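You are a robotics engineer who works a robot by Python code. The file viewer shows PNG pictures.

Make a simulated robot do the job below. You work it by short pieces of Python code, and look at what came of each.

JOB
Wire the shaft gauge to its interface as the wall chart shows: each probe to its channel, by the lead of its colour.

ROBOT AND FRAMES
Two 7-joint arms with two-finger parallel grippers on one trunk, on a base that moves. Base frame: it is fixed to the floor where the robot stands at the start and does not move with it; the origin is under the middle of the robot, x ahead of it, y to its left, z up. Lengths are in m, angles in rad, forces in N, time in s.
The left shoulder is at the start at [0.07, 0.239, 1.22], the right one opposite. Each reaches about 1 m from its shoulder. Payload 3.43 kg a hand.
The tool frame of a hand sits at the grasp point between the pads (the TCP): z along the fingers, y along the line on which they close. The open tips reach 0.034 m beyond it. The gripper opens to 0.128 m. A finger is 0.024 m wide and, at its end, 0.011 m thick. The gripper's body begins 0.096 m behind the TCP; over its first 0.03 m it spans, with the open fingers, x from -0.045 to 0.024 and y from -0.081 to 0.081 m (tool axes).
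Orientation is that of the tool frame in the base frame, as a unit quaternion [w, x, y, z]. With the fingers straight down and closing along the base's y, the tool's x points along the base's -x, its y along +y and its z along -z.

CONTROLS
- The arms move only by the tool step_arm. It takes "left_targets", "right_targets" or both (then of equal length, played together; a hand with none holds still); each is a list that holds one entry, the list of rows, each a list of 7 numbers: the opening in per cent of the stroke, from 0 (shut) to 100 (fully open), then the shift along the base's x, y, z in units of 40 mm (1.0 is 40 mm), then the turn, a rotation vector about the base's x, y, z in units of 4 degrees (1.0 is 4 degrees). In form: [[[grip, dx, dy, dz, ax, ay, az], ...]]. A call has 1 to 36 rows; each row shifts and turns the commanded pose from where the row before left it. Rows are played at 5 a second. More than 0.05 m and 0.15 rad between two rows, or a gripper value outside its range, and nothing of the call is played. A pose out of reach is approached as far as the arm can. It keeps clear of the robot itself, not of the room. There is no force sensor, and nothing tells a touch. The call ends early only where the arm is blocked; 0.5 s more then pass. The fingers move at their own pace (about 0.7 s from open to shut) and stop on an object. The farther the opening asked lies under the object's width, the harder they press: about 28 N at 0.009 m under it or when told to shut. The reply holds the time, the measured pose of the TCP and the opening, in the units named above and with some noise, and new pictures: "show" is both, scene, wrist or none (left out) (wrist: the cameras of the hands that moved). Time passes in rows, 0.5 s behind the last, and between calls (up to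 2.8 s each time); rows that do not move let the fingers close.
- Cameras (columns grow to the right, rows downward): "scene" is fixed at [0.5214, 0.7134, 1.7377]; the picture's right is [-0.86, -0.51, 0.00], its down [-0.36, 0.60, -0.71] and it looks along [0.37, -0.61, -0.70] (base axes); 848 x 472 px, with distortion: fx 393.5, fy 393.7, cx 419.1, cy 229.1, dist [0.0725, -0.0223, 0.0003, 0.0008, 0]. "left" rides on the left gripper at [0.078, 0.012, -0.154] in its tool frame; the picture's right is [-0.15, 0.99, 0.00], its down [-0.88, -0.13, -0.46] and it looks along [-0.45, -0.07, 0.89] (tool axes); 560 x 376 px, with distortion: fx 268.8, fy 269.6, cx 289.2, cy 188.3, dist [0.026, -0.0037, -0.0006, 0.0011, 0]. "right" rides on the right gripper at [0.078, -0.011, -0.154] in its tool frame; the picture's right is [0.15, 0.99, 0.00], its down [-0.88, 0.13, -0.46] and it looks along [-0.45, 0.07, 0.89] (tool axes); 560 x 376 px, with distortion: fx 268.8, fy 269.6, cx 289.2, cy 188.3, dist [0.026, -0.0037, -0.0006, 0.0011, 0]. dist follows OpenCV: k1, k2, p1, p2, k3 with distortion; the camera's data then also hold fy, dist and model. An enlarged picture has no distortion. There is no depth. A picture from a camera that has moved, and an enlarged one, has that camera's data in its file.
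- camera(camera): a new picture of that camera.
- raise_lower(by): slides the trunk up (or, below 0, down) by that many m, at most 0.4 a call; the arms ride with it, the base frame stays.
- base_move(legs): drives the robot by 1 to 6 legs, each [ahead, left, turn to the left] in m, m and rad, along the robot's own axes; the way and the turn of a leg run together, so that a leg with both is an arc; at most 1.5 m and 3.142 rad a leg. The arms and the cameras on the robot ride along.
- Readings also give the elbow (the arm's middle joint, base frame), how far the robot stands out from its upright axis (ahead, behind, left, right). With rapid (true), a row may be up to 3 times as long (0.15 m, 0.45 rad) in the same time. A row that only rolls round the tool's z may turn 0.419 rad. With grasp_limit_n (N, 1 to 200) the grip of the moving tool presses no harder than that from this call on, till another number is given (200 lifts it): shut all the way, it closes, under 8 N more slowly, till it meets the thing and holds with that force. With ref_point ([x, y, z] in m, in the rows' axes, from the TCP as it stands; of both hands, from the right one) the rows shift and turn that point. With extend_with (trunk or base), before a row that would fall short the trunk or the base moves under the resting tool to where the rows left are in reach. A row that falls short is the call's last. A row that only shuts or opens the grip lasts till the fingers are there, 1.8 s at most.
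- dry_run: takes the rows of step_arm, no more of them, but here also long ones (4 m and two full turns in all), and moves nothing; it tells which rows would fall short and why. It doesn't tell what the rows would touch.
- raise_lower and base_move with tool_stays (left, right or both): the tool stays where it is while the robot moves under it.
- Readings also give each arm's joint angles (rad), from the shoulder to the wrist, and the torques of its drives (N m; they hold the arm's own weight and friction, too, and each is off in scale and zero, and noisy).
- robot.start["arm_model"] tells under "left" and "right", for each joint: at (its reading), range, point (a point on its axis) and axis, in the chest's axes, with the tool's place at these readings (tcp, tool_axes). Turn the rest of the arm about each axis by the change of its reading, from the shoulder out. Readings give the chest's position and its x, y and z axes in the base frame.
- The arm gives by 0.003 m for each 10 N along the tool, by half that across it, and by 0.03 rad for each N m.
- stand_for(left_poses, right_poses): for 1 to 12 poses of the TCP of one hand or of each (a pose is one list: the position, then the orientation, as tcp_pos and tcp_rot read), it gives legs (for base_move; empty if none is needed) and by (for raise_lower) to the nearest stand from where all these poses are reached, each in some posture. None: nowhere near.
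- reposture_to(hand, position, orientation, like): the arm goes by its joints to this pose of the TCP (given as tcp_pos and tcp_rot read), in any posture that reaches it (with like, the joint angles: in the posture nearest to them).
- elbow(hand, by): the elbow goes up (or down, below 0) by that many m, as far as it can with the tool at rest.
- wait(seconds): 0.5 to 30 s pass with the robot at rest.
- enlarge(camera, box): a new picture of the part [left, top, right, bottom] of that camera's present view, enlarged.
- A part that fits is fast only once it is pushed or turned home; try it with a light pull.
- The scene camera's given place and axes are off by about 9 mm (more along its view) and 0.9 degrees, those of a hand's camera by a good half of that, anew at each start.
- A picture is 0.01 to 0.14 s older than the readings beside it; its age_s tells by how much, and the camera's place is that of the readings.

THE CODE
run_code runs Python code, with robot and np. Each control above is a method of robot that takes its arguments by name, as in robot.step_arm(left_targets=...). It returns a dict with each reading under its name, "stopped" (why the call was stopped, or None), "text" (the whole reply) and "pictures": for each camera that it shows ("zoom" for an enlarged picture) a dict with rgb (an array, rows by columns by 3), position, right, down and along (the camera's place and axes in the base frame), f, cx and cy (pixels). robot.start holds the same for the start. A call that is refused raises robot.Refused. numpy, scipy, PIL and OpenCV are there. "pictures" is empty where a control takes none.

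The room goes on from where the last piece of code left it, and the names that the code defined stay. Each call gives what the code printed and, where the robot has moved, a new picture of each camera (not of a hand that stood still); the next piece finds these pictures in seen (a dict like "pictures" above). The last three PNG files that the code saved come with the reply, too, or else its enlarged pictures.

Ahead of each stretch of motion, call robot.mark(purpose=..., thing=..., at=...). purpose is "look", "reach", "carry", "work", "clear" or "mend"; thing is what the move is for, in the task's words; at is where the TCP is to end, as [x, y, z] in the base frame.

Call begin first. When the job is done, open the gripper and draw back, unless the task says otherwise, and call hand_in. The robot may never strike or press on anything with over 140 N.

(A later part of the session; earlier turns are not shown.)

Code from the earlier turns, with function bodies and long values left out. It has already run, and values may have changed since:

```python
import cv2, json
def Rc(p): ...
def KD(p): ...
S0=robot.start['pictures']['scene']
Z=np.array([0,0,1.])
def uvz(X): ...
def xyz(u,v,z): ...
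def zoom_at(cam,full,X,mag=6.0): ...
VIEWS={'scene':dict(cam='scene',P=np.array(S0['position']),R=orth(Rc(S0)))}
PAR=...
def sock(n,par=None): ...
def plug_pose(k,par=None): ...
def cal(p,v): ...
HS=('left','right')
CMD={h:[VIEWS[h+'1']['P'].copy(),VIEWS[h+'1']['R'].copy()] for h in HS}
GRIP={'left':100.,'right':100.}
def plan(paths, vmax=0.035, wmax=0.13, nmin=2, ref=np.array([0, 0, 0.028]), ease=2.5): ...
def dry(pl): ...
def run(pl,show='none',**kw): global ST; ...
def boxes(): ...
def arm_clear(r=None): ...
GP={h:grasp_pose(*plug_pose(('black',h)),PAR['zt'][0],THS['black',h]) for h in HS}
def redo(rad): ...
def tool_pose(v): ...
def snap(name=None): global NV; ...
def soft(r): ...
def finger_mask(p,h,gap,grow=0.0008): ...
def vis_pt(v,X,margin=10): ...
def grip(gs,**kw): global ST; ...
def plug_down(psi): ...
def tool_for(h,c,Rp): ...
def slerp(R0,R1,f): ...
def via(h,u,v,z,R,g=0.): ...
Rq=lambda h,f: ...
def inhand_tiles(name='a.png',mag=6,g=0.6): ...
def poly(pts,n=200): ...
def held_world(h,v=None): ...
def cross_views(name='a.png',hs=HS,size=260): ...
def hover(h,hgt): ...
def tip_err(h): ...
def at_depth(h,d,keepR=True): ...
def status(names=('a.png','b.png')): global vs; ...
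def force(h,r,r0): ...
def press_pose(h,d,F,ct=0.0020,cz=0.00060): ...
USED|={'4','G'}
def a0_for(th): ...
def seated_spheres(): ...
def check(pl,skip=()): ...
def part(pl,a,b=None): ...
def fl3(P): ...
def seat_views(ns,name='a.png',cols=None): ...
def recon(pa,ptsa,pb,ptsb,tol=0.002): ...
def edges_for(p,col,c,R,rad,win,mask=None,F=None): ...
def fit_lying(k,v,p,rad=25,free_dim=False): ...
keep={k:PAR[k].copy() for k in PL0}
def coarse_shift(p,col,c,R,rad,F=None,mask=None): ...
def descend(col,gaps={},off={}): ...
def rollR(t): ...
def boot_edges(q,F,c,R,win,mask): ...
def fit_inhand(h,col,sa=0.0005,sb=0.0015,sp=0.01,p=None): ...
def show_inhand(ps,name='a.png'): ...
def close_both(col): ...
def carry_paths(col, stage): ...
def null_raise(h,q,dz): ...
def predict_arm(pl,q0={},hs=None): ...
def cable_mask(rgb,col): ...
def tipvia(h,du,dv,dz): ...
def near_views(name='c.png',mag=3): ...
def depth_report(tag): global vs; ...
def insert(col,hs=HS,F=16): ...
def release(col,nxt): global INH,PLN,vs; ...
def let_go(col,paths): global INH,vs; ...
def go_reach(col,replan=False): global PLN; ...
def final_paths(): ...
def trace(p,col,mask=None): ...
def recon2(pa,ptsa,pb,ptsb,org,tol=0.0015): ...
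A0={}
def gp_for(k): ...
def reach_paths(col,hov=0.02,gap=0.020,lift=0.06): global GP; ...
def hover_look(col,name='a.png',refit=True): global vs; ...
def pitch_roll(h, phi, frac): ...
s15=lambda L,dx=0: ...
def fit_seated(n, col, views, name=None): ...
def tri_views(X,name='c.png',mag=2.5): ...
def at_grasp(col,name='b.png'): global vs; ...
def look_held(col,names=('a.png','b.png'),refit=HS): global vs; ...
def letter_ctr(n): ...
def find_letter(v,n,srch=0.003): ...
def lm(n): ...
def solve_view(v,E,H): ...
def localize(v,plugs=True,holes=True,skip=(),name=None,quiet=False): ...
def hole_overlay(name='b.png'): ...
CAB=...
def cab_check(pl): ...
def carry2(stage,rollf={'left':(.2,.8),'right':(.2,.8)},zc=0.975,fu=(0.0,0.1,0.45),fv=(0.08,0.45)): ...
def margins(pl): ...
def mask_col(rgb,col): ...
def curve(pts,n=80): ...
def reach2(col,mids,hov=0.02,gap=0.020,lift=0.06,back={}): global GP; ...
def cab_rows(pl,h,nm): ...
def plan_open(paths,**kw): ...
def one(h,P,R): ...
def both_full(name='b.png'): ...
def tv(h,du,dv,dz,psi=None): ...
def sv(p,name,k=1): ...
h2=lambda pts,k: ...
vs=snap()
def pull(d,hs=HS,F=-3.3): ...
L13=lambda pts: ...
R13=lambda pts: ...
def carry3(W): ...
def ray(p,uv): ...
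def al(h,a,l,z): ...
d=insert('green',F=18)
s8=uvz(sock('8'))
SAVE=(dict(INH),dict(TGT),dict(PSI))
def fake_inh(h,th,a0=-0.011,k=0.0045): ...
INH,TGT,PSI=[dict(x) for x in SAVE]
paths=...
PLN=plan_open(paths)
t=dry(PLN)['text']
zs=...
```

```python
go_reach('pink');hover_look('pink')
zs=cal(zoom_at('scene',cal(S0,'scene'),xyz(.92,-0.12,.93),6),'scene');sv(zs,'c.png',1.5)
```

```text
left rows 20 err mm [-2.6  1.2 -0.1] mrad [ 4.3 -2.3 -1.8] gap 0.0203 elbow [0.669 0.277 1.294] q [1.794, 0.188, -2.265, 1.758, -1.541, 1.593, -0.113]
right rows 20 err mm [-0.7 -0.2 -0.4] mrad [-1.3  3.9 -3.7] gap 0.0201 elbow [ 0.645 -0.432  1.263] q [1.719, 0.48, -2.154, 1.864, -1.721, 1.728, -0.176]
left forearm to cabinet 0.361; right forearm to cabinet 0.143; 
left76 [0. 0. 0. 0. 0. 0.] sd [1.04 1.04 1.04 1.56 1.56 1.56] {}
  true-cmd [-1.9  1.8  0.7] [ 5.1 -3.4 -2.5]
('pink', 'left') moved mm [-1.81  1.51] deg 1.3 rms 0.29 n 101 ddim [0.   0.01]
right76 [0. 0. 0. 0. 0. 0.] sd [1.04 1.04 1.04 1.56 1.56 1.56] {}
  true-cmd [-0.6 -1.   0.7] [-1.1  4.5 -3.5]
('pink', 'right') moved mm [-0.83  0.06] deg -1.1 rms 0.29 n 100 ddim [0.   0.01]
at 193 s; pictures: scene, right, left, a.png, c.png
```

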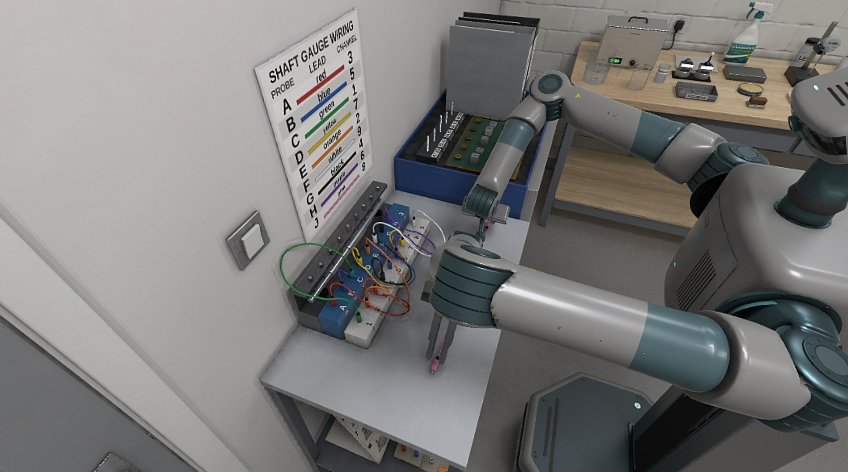

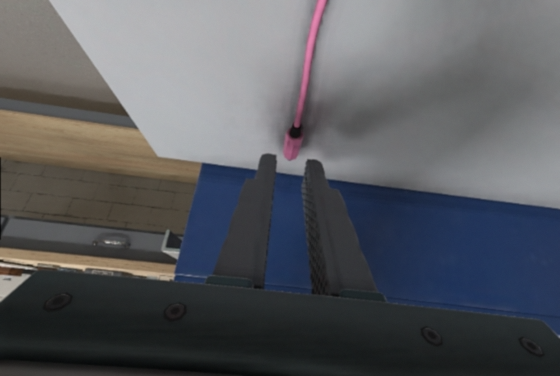

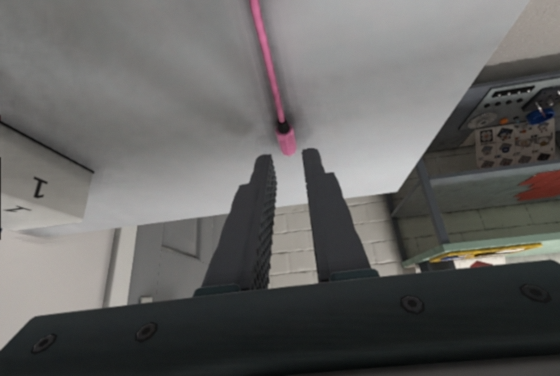

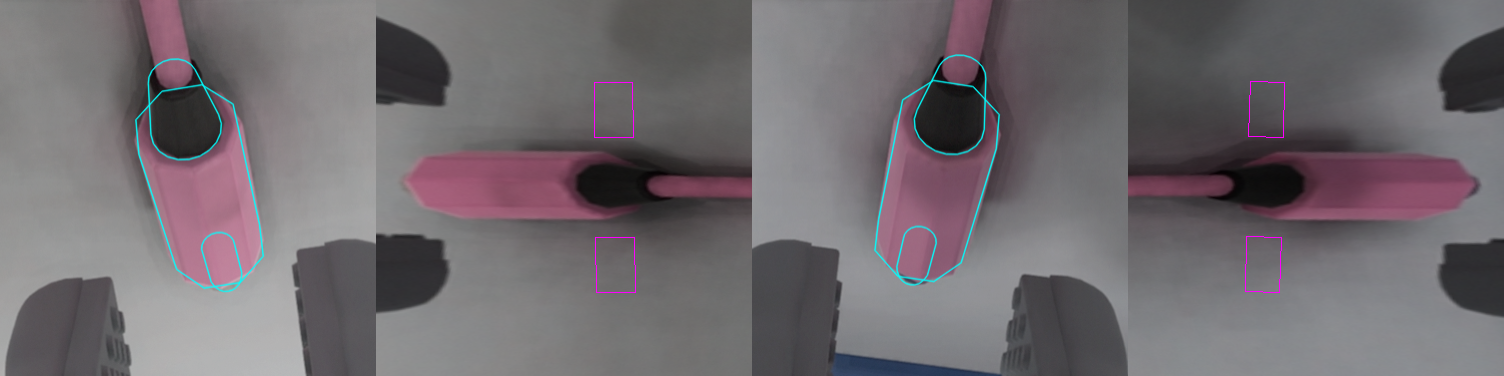

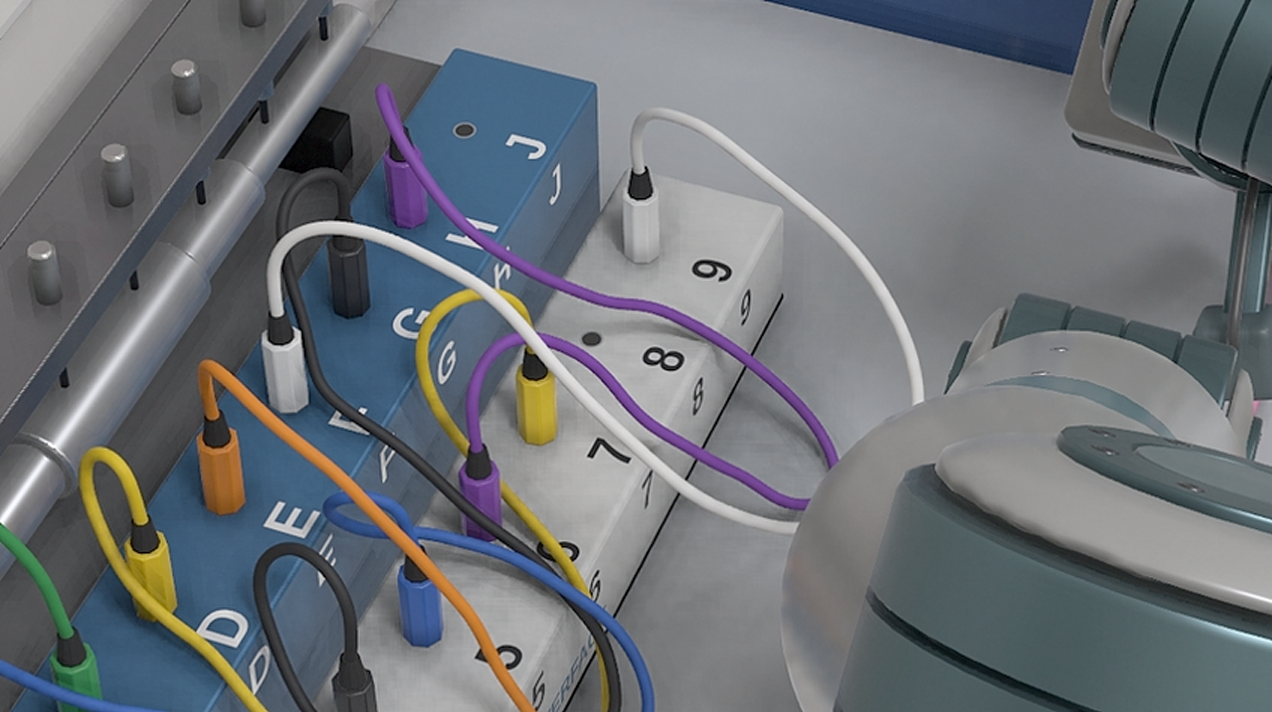

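```python
for h in HS:
    print(PAR['pink',h],keep['pink',h]);y=keep['pink',h][2]*0.6+PAR['pink',h][2]*0.4
    PAR['pink',h][:]=keep['pink',h];PAR['pink',h][2]=y
    P,R=localize(vs[h]);print('  true-cmd',(uvz(P-CMD[h][0])*1000).round(1));GP[h]=gp_for(('pink',h))
descend('pink',off={'right':-Z*0.0003});at_grasp('pink')
```

```text
[0.7045 0.3077 1.7385] [0.7065 0.3064 1.7164]
left76 [ 1.9  0.1 -0.7  0.  -0.3 -0.2] sd [0.17 0.84 0.55 1.55 1.56 1.55] {'pink': 0.29}
  true-cmd [-0.   1.6  0. ]
[ 0.7841 -0.2097 -1.438 ] [ 0.785  -0.2096 -1.4194]
right76 [ 0.9 -0.1 -0.1 -0.  -0.2  0.1] sd [0.24 0.83 0.54 1.55 1.56 1.55] {'pink': 0.31}
  true-cmd [ 0.3 -1.3  0.6]
{'l table': (np.float64(2.0), 'row', 4, 'pt', 2), 'r table': (np.float64(2.1), 'row', 4, 'pt', 2), 'hands': (36, 'row', 4)}
 seated plugs {}
left rows 4 err mm [ 0.9 -2.8  0.4] mrad [ 1.9  5.4 -3.4] gap 0.0203 elbow [0.671 0.271 1.28 ] q [1.756, 0.176, -2.272, 1.723, -1.552, 1.583, -0.113]
right rows 4 err mm [-0.9  0.2  1.1] mrad [-1.3  3.9  3.7] gap 0.0201 elbow [ 0.651 -0.426  1.25 ] q [1.682, 0.466, -2.164, 1.841, -1.745, 1.71, -0.166]
left77 [-0.1  0.5  0.1  0.1 -0.  -0.1] sd [0.17 0.88 0.48 1.55 1.56 1.55] {'pink': 0.3}
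  true-cmd [ 0.1 -2.1  0.7] corner [-12.8   0.1  -4. ] in hand [-0.3  0.  39.2] [-0.7645  0.0027  0.6446]
right77 [ 0.5  0.3 -0.9  0.1 -0.   0. ] sd [0.23 0.86 0.47 1.55 1.56 1.55] {'pink': 0.3}
  true-cmd [-0.2  0.6  0.5] corner [-11.3  -0.3  -4.1] in hand [ 0.7  0.2 38.1] [-0.7656 -0.0036  0.6433]
at 194 s; pictures: scene, right, left, 2538_zoom.png, 2542_zoom.png, 2543_zoom.png
```

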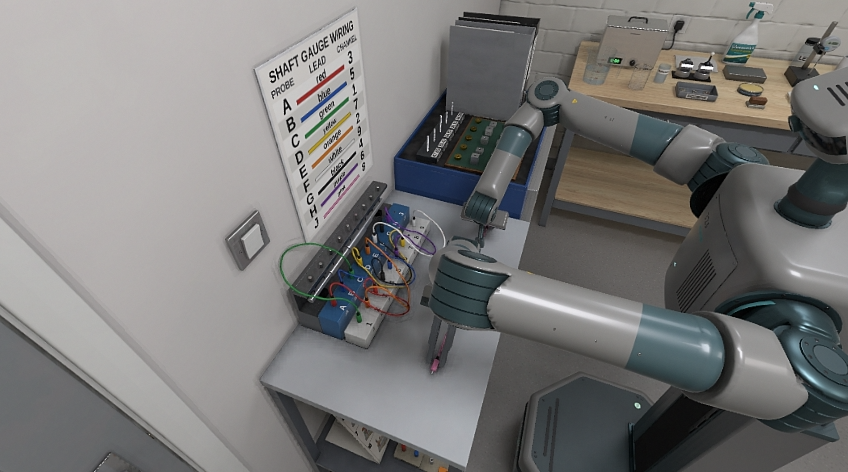

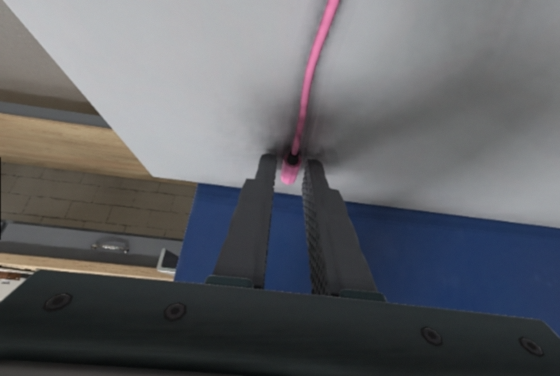

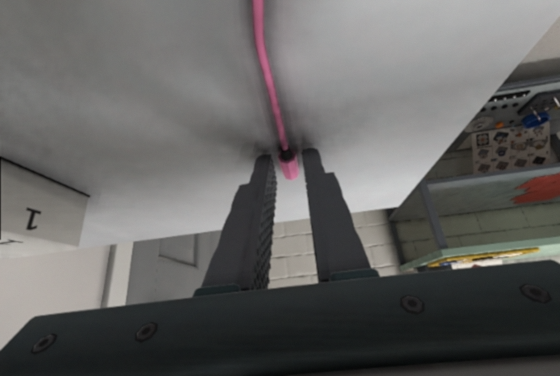

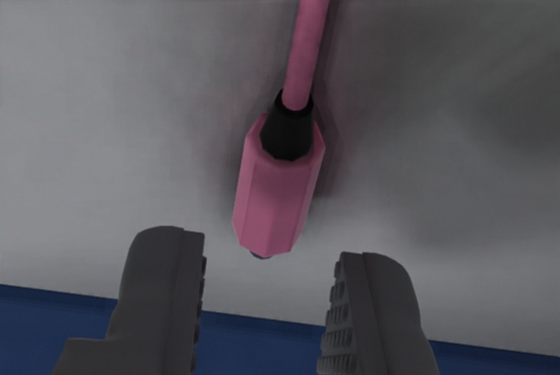

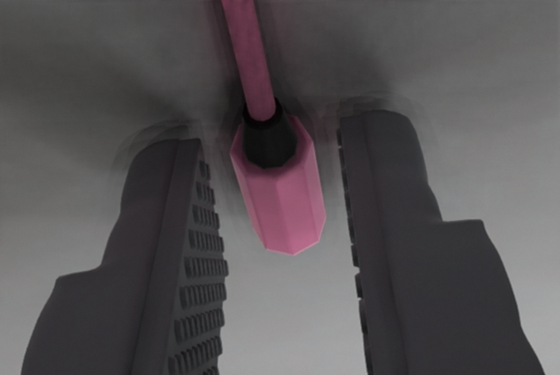

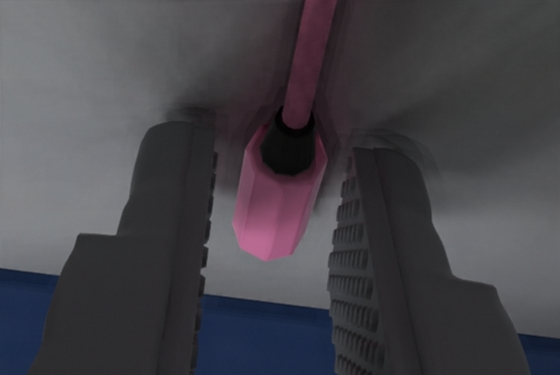

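```python
a_=plug_pose(('pink','left'))[1][:,0];dP=a_*0.0014-Z*0.0004
r=robot.step_arm(left_targets=[[[GRIP['left'],*(dP/0.04).tolist(),0,0,0]]],show='none');ST=r;CMD['left'][0]=CMD['left'][0]+dP
at_grasp('pink');close_both('pink')
for h in HS:
    c,Rp=INH[h];print(h,'corner',(Rp.T@(np.array([.012,0,.034])-c)*1000).round(1))
```

```text
left78 [ 0.9  0.6  0.2  0.1 -0.1 -0.1] sd [0.17 0.87 0.48 1.55 1.56 1.55] {'pink': 0.3}
  true-cmd [ 0.4 -1.1 -0.2] corner [-10.4  -0.3  -5.3] in hand [ 0.6  0.3 36.6] [-0.7645  0.0022  0.6446]
right78 [ 0.6  0.4 -0.9  0.1 -0.1  0. ] sd [0.23 0.86 0.47 1.55 1.56 1.55] {'pink': 0.3}
  true-cmd [-0.   0.6  0.4] corner [-11.4  -0.1  -4.2] in hand [ 0.5  0.1 38.1] [-0.7658 -0.0038  0.643 ]
{'left': 0.0109, 'right': 0.0113} None
left in-hand d(a,s,k) mm [ 0.08 -0.03  0.16] pitch/yaw mrad [-4. -2.] roll 20 boot -0.14 res 0.057 54 c [ 0.5 -0.  36.6]
right in-hand d(a,s,k) mm [0.06 0.04 0.05] pitch/yaw mrad [-3.  9.] roll 24 boot -0.11 res 0.055 59 c [ 0.5  0.  38.1]
left corner [-10.5   0.   -5.4]
right corner [-11.5   0.1  -4.3]
at 196 s; pictures: scene, right, left, a.png
```

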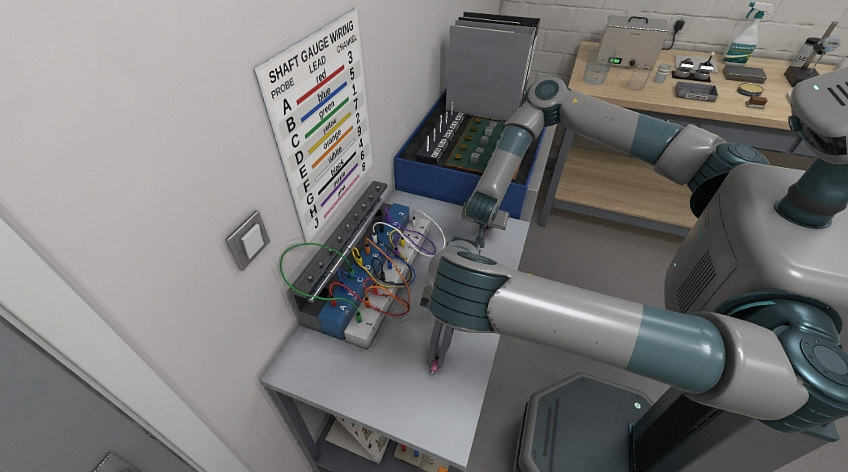

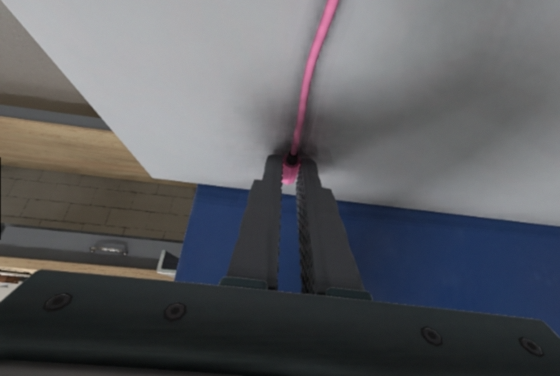

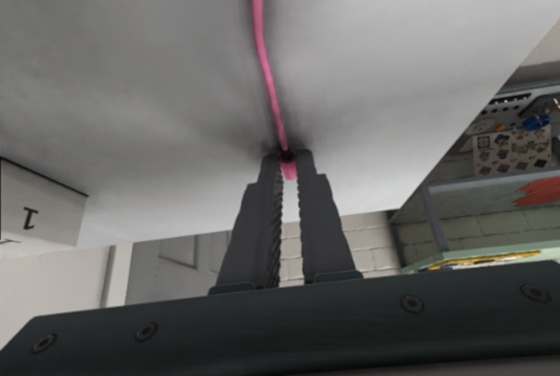

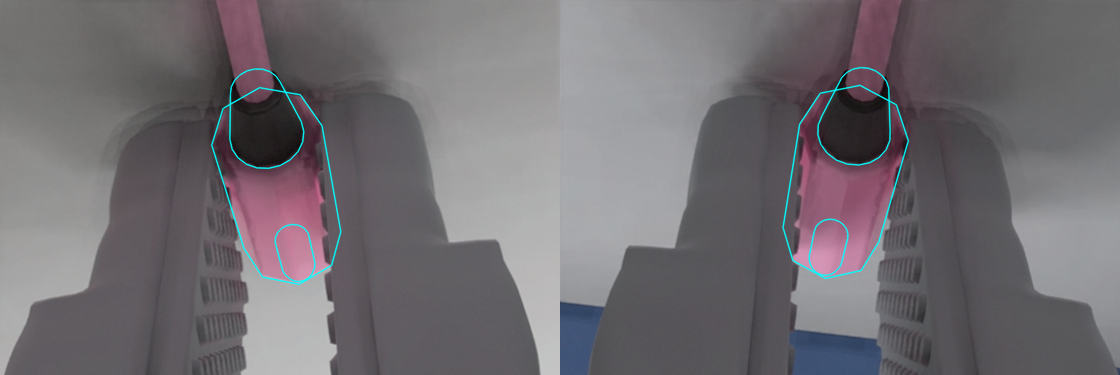

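```python
f70=cal(VIEWS['right70']['full'],'right70');print(uvz(f70['position']).round(3))
Sp=h2([(383,92),(392,125),(420,175),(460,225),(520,268),(590,297),(660,308),(740,355),(810,420),(835,465)],1.5)
print('purpleH rel 8');recon2(f70,R13([(1400,170),(1360,198),(1333,235),(1327,255),(1323,275),(1321,298),(1318,320),(1312,342),(1303,362)]),zs,Sp,sock('8'),tol=.003)
Sw=h2([(275,300),(278,255),(310,230),(370,236),(440,268),(510,312),(570,385),(640,455),(720,510),(790,527)],1.5)
print('white F');recon2(f70,R13([(1325,130),(1300,165),(1250,205),(1205,255),(1183,295)]),zs,Sw,np.zeros(3),tol=.003)
Sw9=h2([(637,160),(640,122),(665,115),(720,140),(790,195),(860,265),(905,335),(920,400)],1.5)
print('white 9');recon2(f70,R13([(1425,308),(1435,315),(1410,345),(1360,383),(1320,400)]),zs,Sw9,np.zeros(3),tol=.003)
Sp6=h2([(475,440),(478,380),(505,345),(545,340),(595,365),(640,415),(700,455),(760,490),(805,503)],1.5)
print('purple6 rel 8');recon2(f70,R13([(1258,205),(1275,212),(1281,245),(1265,290),(1245,330)]),zs,Sp6,sock('8'),tol=.003)
```

```text
[ 0.773 -0.018  1.171]
purpleH rel 8
Traceback (most recent call last):
  File "code137", line 3, in <module>
    print('purpleH rel 8');recon2(f70,R13([(1400,170),(1360,198),(1333,235),(1327,255),(1323,275),(1321,298),(1318,320),(1312,342),(1303,362)]),zs,Sp,sock('8'),tol=.003)
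                           ~~~~~~^^^^^^^^^^^^^^^^^^^^^^^^^^^^^^^^^^^^^^^^^^^^^^^^^^^^^^^^^^^^^^^^^^^^^^^^^^^^^^^^^^^^^^^^^^^^^^^^^^^^^^^^^^^^^^^^^^^^^^^^^^^^^^^^^^^^^^^^
  File "code66", line 5, in recon2
    T=[tri([(pa,uv),(pb,x)]) for x in cb];e=np.array([max(t[1]) for t in T]);loc=[i for i in range(1,len(e)-1) if e[i]<e[i-1] and e[i]<=e[i+1] and e[i]<tol]
       ~~~^^^^^^^^^^^^^^^^^^
  File "code4", line 22, in tri
    o,d=ray(p,uv);M=np.eye(3)-np.outer(d,d);A+=M;b+=M@o
    ^^^
ValueError: too many values to unpack (expected 2)
at 196 s; pictures: none, as the robot has not moved
```

```python
def ray(p,uv):
    K,D=KD(p)
    n=cv2.undistortPoints(np.array([[uv]],float),K,D)[0,0]
    d=Rc(p)@np.array([n[0],n[1],1]); return np.array(p['position']),d/np.linalg.norm(d)
print('purpleH rel 8');recon2(f70,R13([(1400,170),(1360,198),(1333,235),(1327,255),(1323,275),(1321,298),(1318,320),(1312,342),(1303,362)]),zs,Sp,sock('8'),tol=.003)
Sw=h2([(275,300),(278,255),(310,230),(370,236),(440,268),(510,312),(570,385),(640,455),(720,510),(790,527)],1.5)
print('white F');recon2(f70,R13([(1325,130),(1300,165),(1250,205),(1205,255),(1183,295)]),zs,Sw,np.zeros(3),tol=.003)
Sw9=h2([(637,160),(640,122),(665,115),(720,140),(790,195),(860,265),(905,335),(920,400)],1.5)
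print('white 9');recon2(f70,R13([(1425,308),(1435,315),(1410,345),(1360,383),(1320,400)]),zs,Sw9,np.zeros(3),tol=.003)
Sp6=h2([(475,440),(478,380),(505,345),(545,340),(595,365),(640,415),(700,455),(760,490),(805,503)],1.5)
print('purple6 rel 8');recon2(f70,R13([(1258,205),(1275,212),(1281,245),(1265,290),(1245,330)]),zs,Sp6,sock('8'),tol=.003)
```

```text
purpleH rel 8
   (516.8, 130.7) [[57.0, 23.0, 97.0]]
   (486.0, 152.2) [[40.0, 30.0, 77.0]]
   (465.3, 180.7) [[19.0, 26.0, 55.0]]
   (460.7, 196.0) [[11.0, 19.0, 42.0]]
   (457.6, 211.4) [[1.0, 11.0, 31.0]]
   (456.0, 229.1) [[-15.0, 4.0, 26.0]]
   (453.7, 246.0) [[-29.0, -3.0, 19.0]]
   (449.1, 263.0) [[-39.0, -14.0, 2.0]]
   (442.2, 278.3) [[-50.0, -22.0, -16.0]]
white F
   (459.1, 99.9) [[1017.0, -79.0, 986.0], [999.0, -74.0, 1000.0]]
   (439.9, 126.8) [[962.0, -70.0, 999.0]]
   (401.4, 157.6) [[924.0, -56.0, 990.0]]
   (366.8, 196.0) [[892.0, -51.0, 963.0]]
   (349.9, 226.8) [[867.0, -53.0, 946.0]]
white 9
   (536.0, 236.8) [[953.0, -201.0, 951.0], [920.0, -167.0, 992.0]]
   (543.7, 242.2) [[942.0, -197.0, 963.0]]
   (524.5, 265.3) [[910.0, -184.0, 967.0]]
   (486.0, 294.5) [[873.0, -166.0, 961.0]]
   (455.3, 307.6) [[850.0, -148.0, 960.0]]
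purple6 rel 8
   (407.6, 157.6) [[0.0, 87.0, 65.0], [-26.0, 94.0, 96.0]]
   (420.7, 163.0) [[-4.0, 77.0, 71.0]]
   (425.3, 188.3) [[25.0, 40.0, 6.0], [-13.0, 58.0, 56.0]]
   (413.0, 223.0) [[-31.0, 42.0, 20.0]]
   (397.6, 253.7) [[-58.0, 34.0, -6.0]]
at 196 s; pictures: none, as the robot has not moved
```

```python
CAB['purpleH']=curve(s8+np.array([(65,0,75),(62,10,97),(40,30,77),(19,26,55),(11,19,42),(1,11,31),(-15,4,26),(-29,-3,19),(-39,-14,2),(-50,-22,-16)])/1000)
CAB['purple6']=curve(s8+np.array([(0,92,40),(0,87,65),(-4,77,71),(-13,58,56),(-31,42,20),(-58,34,-6)])/1000)
CAB['white']=curve([(1.017,-.064,.975),(1.0,-.074,1.0),(.962,-.07,.999),(.924,-.056,.99),(.892,-.051,.963),(.867,-.053,.946),(.838,-.075,.942),(.83,-.112,.95),(.85,-.148,.96),(.873,-.166,.961),(.91,-.184,.967),(.942,-.197,.963),(.952,-.2,.945)])
TGT={'left':'8','right':'J'};PSI={'left':np.radians(-33),'right':np.radians(33)}
for h in HS: CMD[h]=list(tool_pose(vs[h]))
print({h:uvz(CMD[h][0]+CMD[h][1]@INH[h][0]).round(3) for h in HS})
W={'left':[(.75,.172,.895,4,.15),(.775,.07,.965,42,.65),(.815,-.055,1.01,84,1),(.86,-.11,1.012,90,1)],
   'right':[(.749,-.324,.895,4,.12),(.785,-.305,.965,42,.58),(.835,-.272,1.015,84,.85),(.895,-.255,1.02,90,1)]}
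pl=plan(carry3(W),vmax=0.03);check(pl);cab_check(pl);print(margins(pl),len(pl['left']['rows']));qq=predict_arm(pl);t=dry(pl)['text']
cab_rows(pl,'left','white')
S_=dict(CMD)
for h in HS: CMD[h]=[pl[h]['P'][-1],pl[h]['R'][-1]]
fp={'left':[tv('left',-.045,.02,.085),tv('left',-.008,-.002,.05),tv('left',.001,-.004,.022),tv('left',0,0,.005)],
    'right':[tv('right',-.065,-.04,.058),tv('right',-.02,-.012,.03),tv('right',-.004,-.002,.014),tv('right',0,0,.005)]}
p2=plan(fp,vmax=0.022,ease=2);check(p2);cab_check(p2);predict_arm(p2,qq);CMD.update(S_)
print(robot.dry_run(**{h+'_targets':[np.vstack([pl[h]['rows'],p2[h]['rows']]).tolist()] for h in HS})['text'])
```

```text
{'left': array([0.746, 0.193, 0.857]), 'right': array([ 0.743, -0.329,  0.857])}
{'l table': (np.float64(1.3), 'row', 0, 'pt', 3), 'r table': (np.float64(2.4), 'row', 0, 'pt', 27), 'hands': (35, 'row', 1)}
 seated plugs {}
 cables {}
{'left': (np.float64(0.29), 'joint', 2, 'row', 0), 'right': (np.float64(0.3), 'joint', 5, 'row', 0)} 20
left pred q [ 1.64  0.35 -1.75  1.96 -2.43  1.04  1.34] elbow [0.661 0.337 1.244] min margin 0.29 cab 0.357
right pred q [ 1.63  1.07 -1.72  1.99 -2.02  0.67  0.59] elbow [ 0.493 -0.62   1.23 ] min margin 0.3 cab 0.128
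every row is in reach
left white 96(85) 97(85) 104(85) 116(85) 130(85) 147(85) 165(85) 174(7) 161(3) 148(89) 135(89) 121(27) 109(27) 96(88) 83(88) 68(87) 55(87) 44(87) 41(87) 42(87) 42(87)
{'hands': (45, 'row', 8)}
 seated plugs {'l7': (16, 10, 5)}
 cables {'l white': (22, 'row', 7, 'pt', 27, [0.93, -0.19, 0.97]), 'l purpleH': (-2, 'row', 9, 'pt', 0, [0.95, -0.15, 0.92]), 'l purple6': (12, 'row', 10, 'pt', 9, [0.93, -0.11, 0.93])}
left pred q [ 1.5   0.19 -1.8   1.54 -2.47  0.81  1.21] elbow [0.674 0.272 1.183] min margin 0.39 cab 0.31
right pred q [ 1.53  0.76 -1.75  1.56 -1.94  0.53  0.46] elbow [ 0.589 -0.532  1.203] min margin 0.52 cab 0.1
every row is in reach
at 196 s; pictures: scene
```

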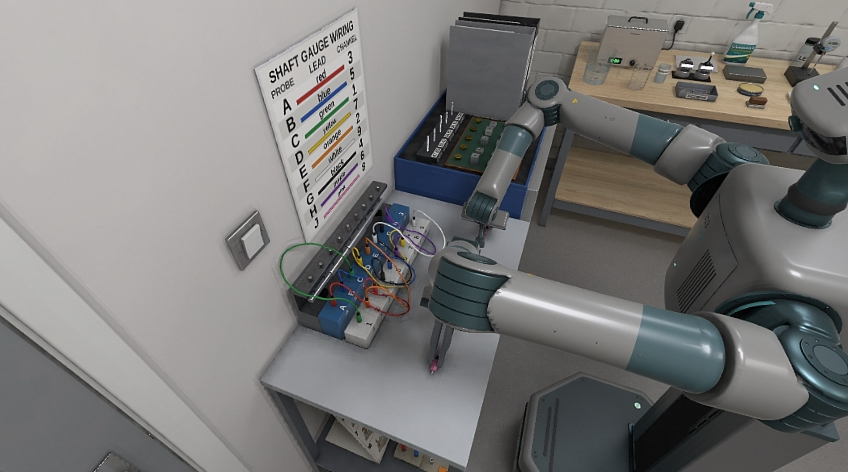

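```python
robot.mark(purpose='carry',thing='pink lead',at=fl3(hover('left',.006)[0]))
run(pl);arm_clear();look_held('pink');both_full()
zs=cal(zoom_at('scene',cal(S0,'scene'),xyz(.88,-0.17,.96),5),'scene');sv(zs,'c.png',1.5)
```

```text
left rows 20 err mm [-1.3 -1.8 -0.2] mrad [-1.3 -2.3  2.3] gap 0.0116 elbow [0.661 0.339 1.238] q [1.623, 0.351, -1.726, 1.979, -2.438, 1.073, 1.335]
right rows 20 err mm [-0.2  0.  -0.7] mrad [ -0.8   4.2 -10.2] gap 0.0112 elbow [ 0.489 -0.621  1.231] q [1.625, 1.072, -1.705, 2.005, -2.032, 0.689, 0.609]
left forearm to cabinet 0.383; right forearm to cabinet 0.152; 
left in-hand d(a,s,k) mm [-0.03 -0.07 -0.07] pitch/yaw mrad [-4. -5.] roll 22 boot -0.26 res 0.06 60 c [ 0.5 -0.1 36.6]
   left true-cmd [-0.6 -1.2  0.3] tip [-91.2   42.91  92.81] tilt [1. 3.] holes ['J', 'lB', 'lC', 'lE', 'lG', 'lH', 'lJ', 'l5', 'l9']
right in-hand d(a,s,k) mm [-0.01 -0.06 -0.11] pitch/yaw mrad [-2. -5.] roll 22 boot -0.21 res 0.066 62 c [ 0.5 -0.  38.2]
   right true-cmd [ 0.3  0.1 -0.3] tip [-120.64  -54.35   65.12] tilt [-10.   4.] holes ['J', '8', 'lE', 'lG', 'lH', 'l1', 'l2', 'l3', 'l5', 'l6']
at 200 s; pictures: scene, right, left, a.png, b.png, c.png
```

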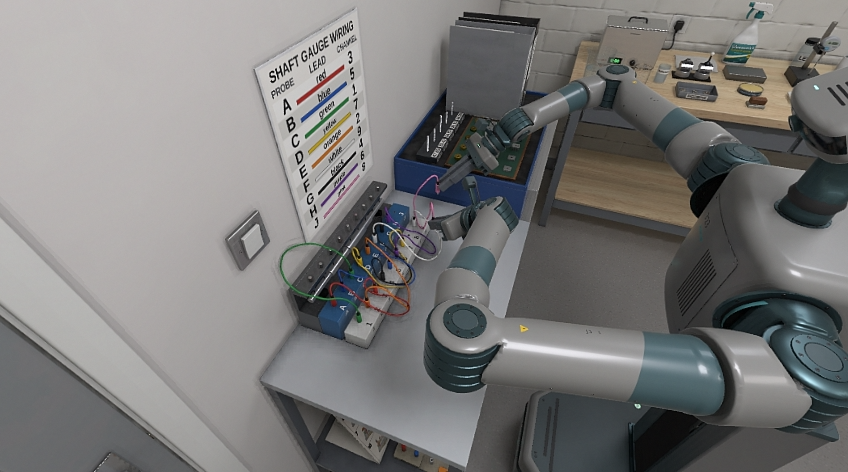

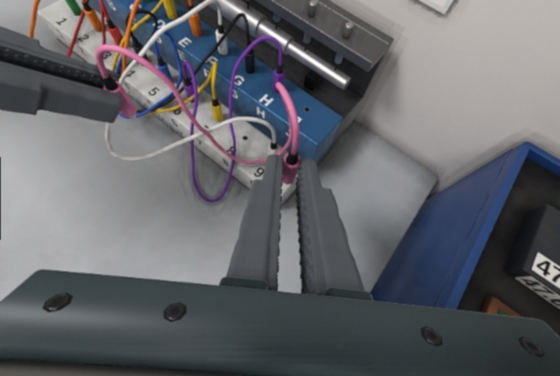

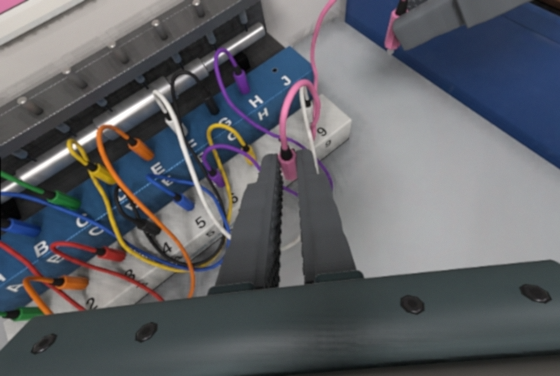

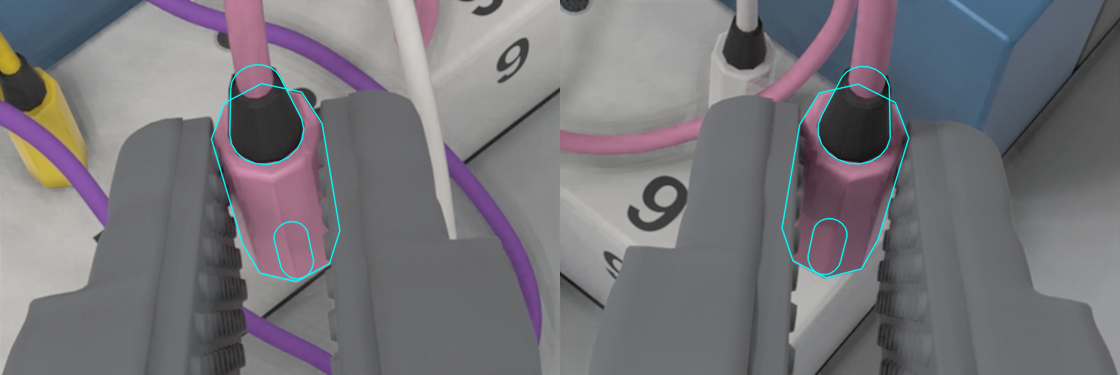

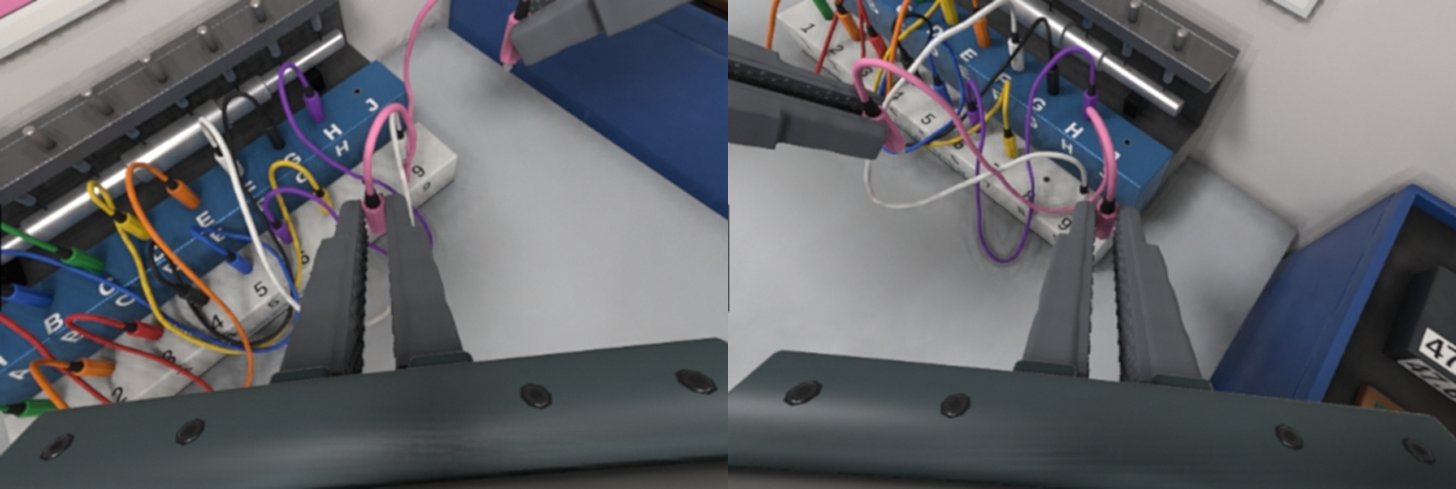

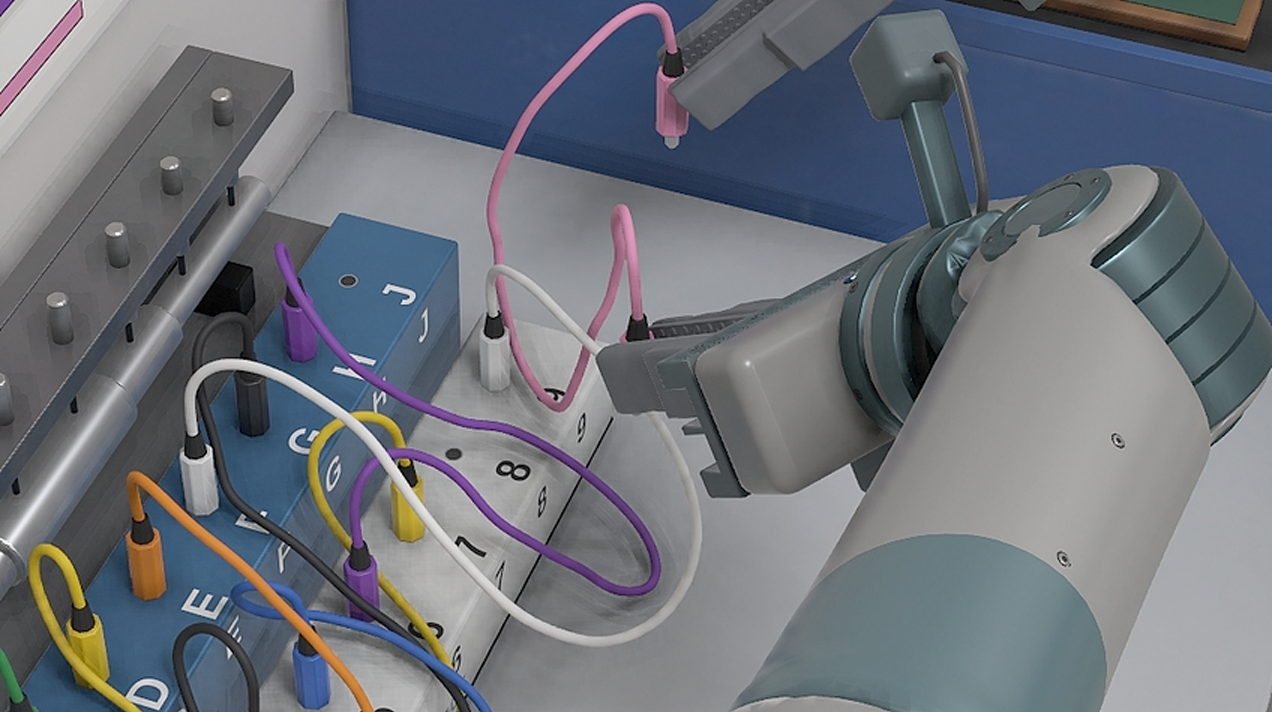

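```python
fl,fr=[cal(VIEWS[vs[h]]['full'],vs[h]) for h in HS]
Sk=h2([(637,315),(632,250),(622,208),(617,240),(612,290),(595,335),(580,380),(562,408),(545,398),(520,360),(505,300),(494,220),(505,160),(540,100),(590,48),(640,10),(665,20),(672,50)],1.5)
print('left leg');recon2(fr,R13([(860,66),(880,63),(915,85),(950,120),(980,160),(1005,187),(1035,207),(1065,212),(1090,200)]),zs,Sk[:11],np.zeros(3),tol=.003)
print('right leg');recon2(fl,L13([(411,110),(408,70),(415,35),(433,2)]),zs,Sk[9:],np.zeros(3),tol=.003)
print('right leg R');recon2(fr,R13([(1103,183),(1092,110)]),zs,Sk[9:],np.zeros(3),tol=.003)
print('white');recon2(fr,R13([(1075,162),(1045,156),(1005,170),(960,190),(910,205),(878,200)]),zs,h2([(490,300),(497,270),(530,285),(570,320),(598,348),(655,415),(685,470),(698,530),(680,595),(630,635),(570,638),(510,605),(450,545)],1.5),np.zeros(3),tol=.003)
print({h:uvz(held_world(h)[0]).round(3) for h in HS})
```

```text
left leg
   (101.4, 50.7) [[866.0, -119.0, 1058.0], [869.0, -108.0, 1049.0], [879.0, -73.0, 1022.0]]
   (116.8, 48.3) [[872.0, -130.0, 1063.0], [873.0, -125.0, 1059.0], [889.0, -80.0, 1022.0]]
   (143.7, 65.3) [[877.0, -143.0, 1055.0], [878.0, -140.0, 1052.0], [897.0, -95.0, 1010.0]]
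   (170.7, 92.2) [[880.0, -157.0, 1038.0], [882.0, -152.0, 1032.0], [901.0, -113.0, 988.0]]
   (193.7, 123.0) [[882.0, -169.0, 1011.0], [887.0, -159.0, 996.0], [901.0, -134.0, 959.0]]
   (213.0, 143.7) [[885.0, -182.0, 990.0], [899.0, -160.0, 951.0], [903.0, -154.0, 939.0]]
   (236.0, 159.1) [[892.0, -201.0, 976.0], [905.0, -185.0, 939.0], [913.0, -175.0, 916.0]]
   (259.1, 163.0) [[901.0, -220.0, 979.0], [905.0, -217.0, 969.0], [931.0, -195.0, 904.0]]
   (278.3, 153.7) [[948.0, -210.0, 922.0]]
right leg
   (316.0, 84.5) [[955.0, -217.0, 940.0]]
   (313.7, 53.7) [[955.0, -215.0, 983.0]]
   (319.1, 26.8) [[946.0, -215.0, 1017.0]]
   (333.0, 1.4) [[930.0, -215.0, 1045.0]]
right leg R
   (288.3, 140.7) [[955.0, -216.0, 947.0], [895.0, -250.0, 1054.0]]
   (279.9, 84.5) [[930.0, -215.0, 1047.0], [913.0, -227.0, 1069.0]]
white
   (266.8, 124.5) [[949.0, -191.0, 959.0], [946.0, -193.0, 964.0]]
   (243.7, 119.9) [[929.0, -178.0, 976.0]]
   (213.0, 130.7) [[901.0, -163.0, 973.0], [935.0, -112.0, 889.0]]
   (178.3, 146.0) [[871.0, -146.0, 965.0], [891.0, -91.0, 882.0]]
   (139.9, 157.6) [[841.0, -120.0, 952.0], [847.0, -84.0, 903.0]]
   (115.3, 153.7) [[830.0, -97.0, 949.0], [831.0, -83.0, 932.0]]
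{'left': array([ 0.86 , -0.111,  1.012]), 'right': array([ 0.895, -0.255,  1.02 ])}
at 200 s; pictures: none, as the robot has not moved
```

```python
CAB['white']=curve([(1.017,-.064,.975),(1.0,-.074,1.0),(.962,-.066,.999),(.924,-.05,.99),(.892,-.042,.963),(.867,-.043,.946),(.838,-.062,.942),(.83,-.097,.949),(.841,-.12,.952),(.871,-.146,.965),(.901,-.163,.973),(.929,-.178,.976),(.949,-.191,.959),(.952,-.2,.94)])
for h in HS: CMD[h]=list(tool_pose(vs[h]))
fp={'left':[tv('left',-.05,.008,.094),tv('left',-.012,-.004,.088),tv('left',0,-.004,.058)],
    'right':[tv('right',-.066,-.046,.066),tv('right',-.018,-.026,.060),tv('right',-.003,-.009,.034)]}
pl=plan(fp,vmax=0.02,ease=2);check(pl);cab_check(pl);predict_arm(pl);t=dry(pl)['text']
if 'every row' in t:
    run(pl);arm_clear();look_held('pink');near_views();both_full()
    zs=cal(zoom_at('scene',cal(S0,'scene'),xyz(.95,-0.18,.96),6),'scene');sv(zs,'a.png',1.5)
```

```text
{'hands': (51, 'row', 10)}
 seated plugs {}
 cables {'l white': (10, 'row', 9, 'pt', 25, [0.92, -0.18, 0.98]), 'l purpleH': (27, 'row', 10, 'pt', 87, [0.96, -0.14, 0.93])}
left pred q [ 1.56  0.2  -1.75  1.57 -2.38  0.86  1.16] elbow [0.675 0.274 1.213] min margin 0.42 cab 0.326
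right pred q [ 1.57  0.79 -1.73  1.58 -1.89  0.57  0.42] elbow [ 0.582 -0.542  1.216] min margin 0.53 cab 0.124
every row is in reach
left rows 10 err mm [-1.1 -0.8 -0.9] mrad [ 0.3 -2.8  2.3] gap 0.0112 elbow [0.676 0.275 1.216] q [1.566, 0.204, -1.752, 1.595, -2.396, 0.873, 1.187]
right rows 10 err mm [-0.5  0.5 -0.3] mrad [ 0.4 -2.1 -3.6] gap 0.0113 elbow [ 0.579 -0.543  1.217] q [1.566, 0.799, -1.716, 1.606, -1.92, 0.581, 0.443]
left forearm to cabinet 0.325; right forearm to cabinet 0.125; 
left in-hand d(a,s,k) mm [0.07 0.08 0.1 ] pitch/yaw mrad [-1.  6.] roll 23 boot -0.29 res 0.053 52 c [ 0.4 -0.  36.6]
   left true-cmd [-0.2 -0.4 -0.6] tip [-0.31 -4.5  57.38] tilt [-1. -4.] holes ['8', 'lD', 'lE', 'lG', 'lJ']
right in-hand d(a,s,k) mm [-0.06 -0.09 -0.08] pitch/yaw mrad [-3.  1.] roll 24 boot -0.14 res 0.065 60 c [ 0.6 -0.1 38.2]
   right true-cmd [-0.2  0.7 -0.2] tip [-3.22 -8.22 33.87] tilt [-2. -2.] holes ['8', 'lB', 'lC', 'lD', 'lE', 'lG', 'lH', 'l4']
at 202 s; pictures: scene, right, left, c.png, b.png, a.png
```

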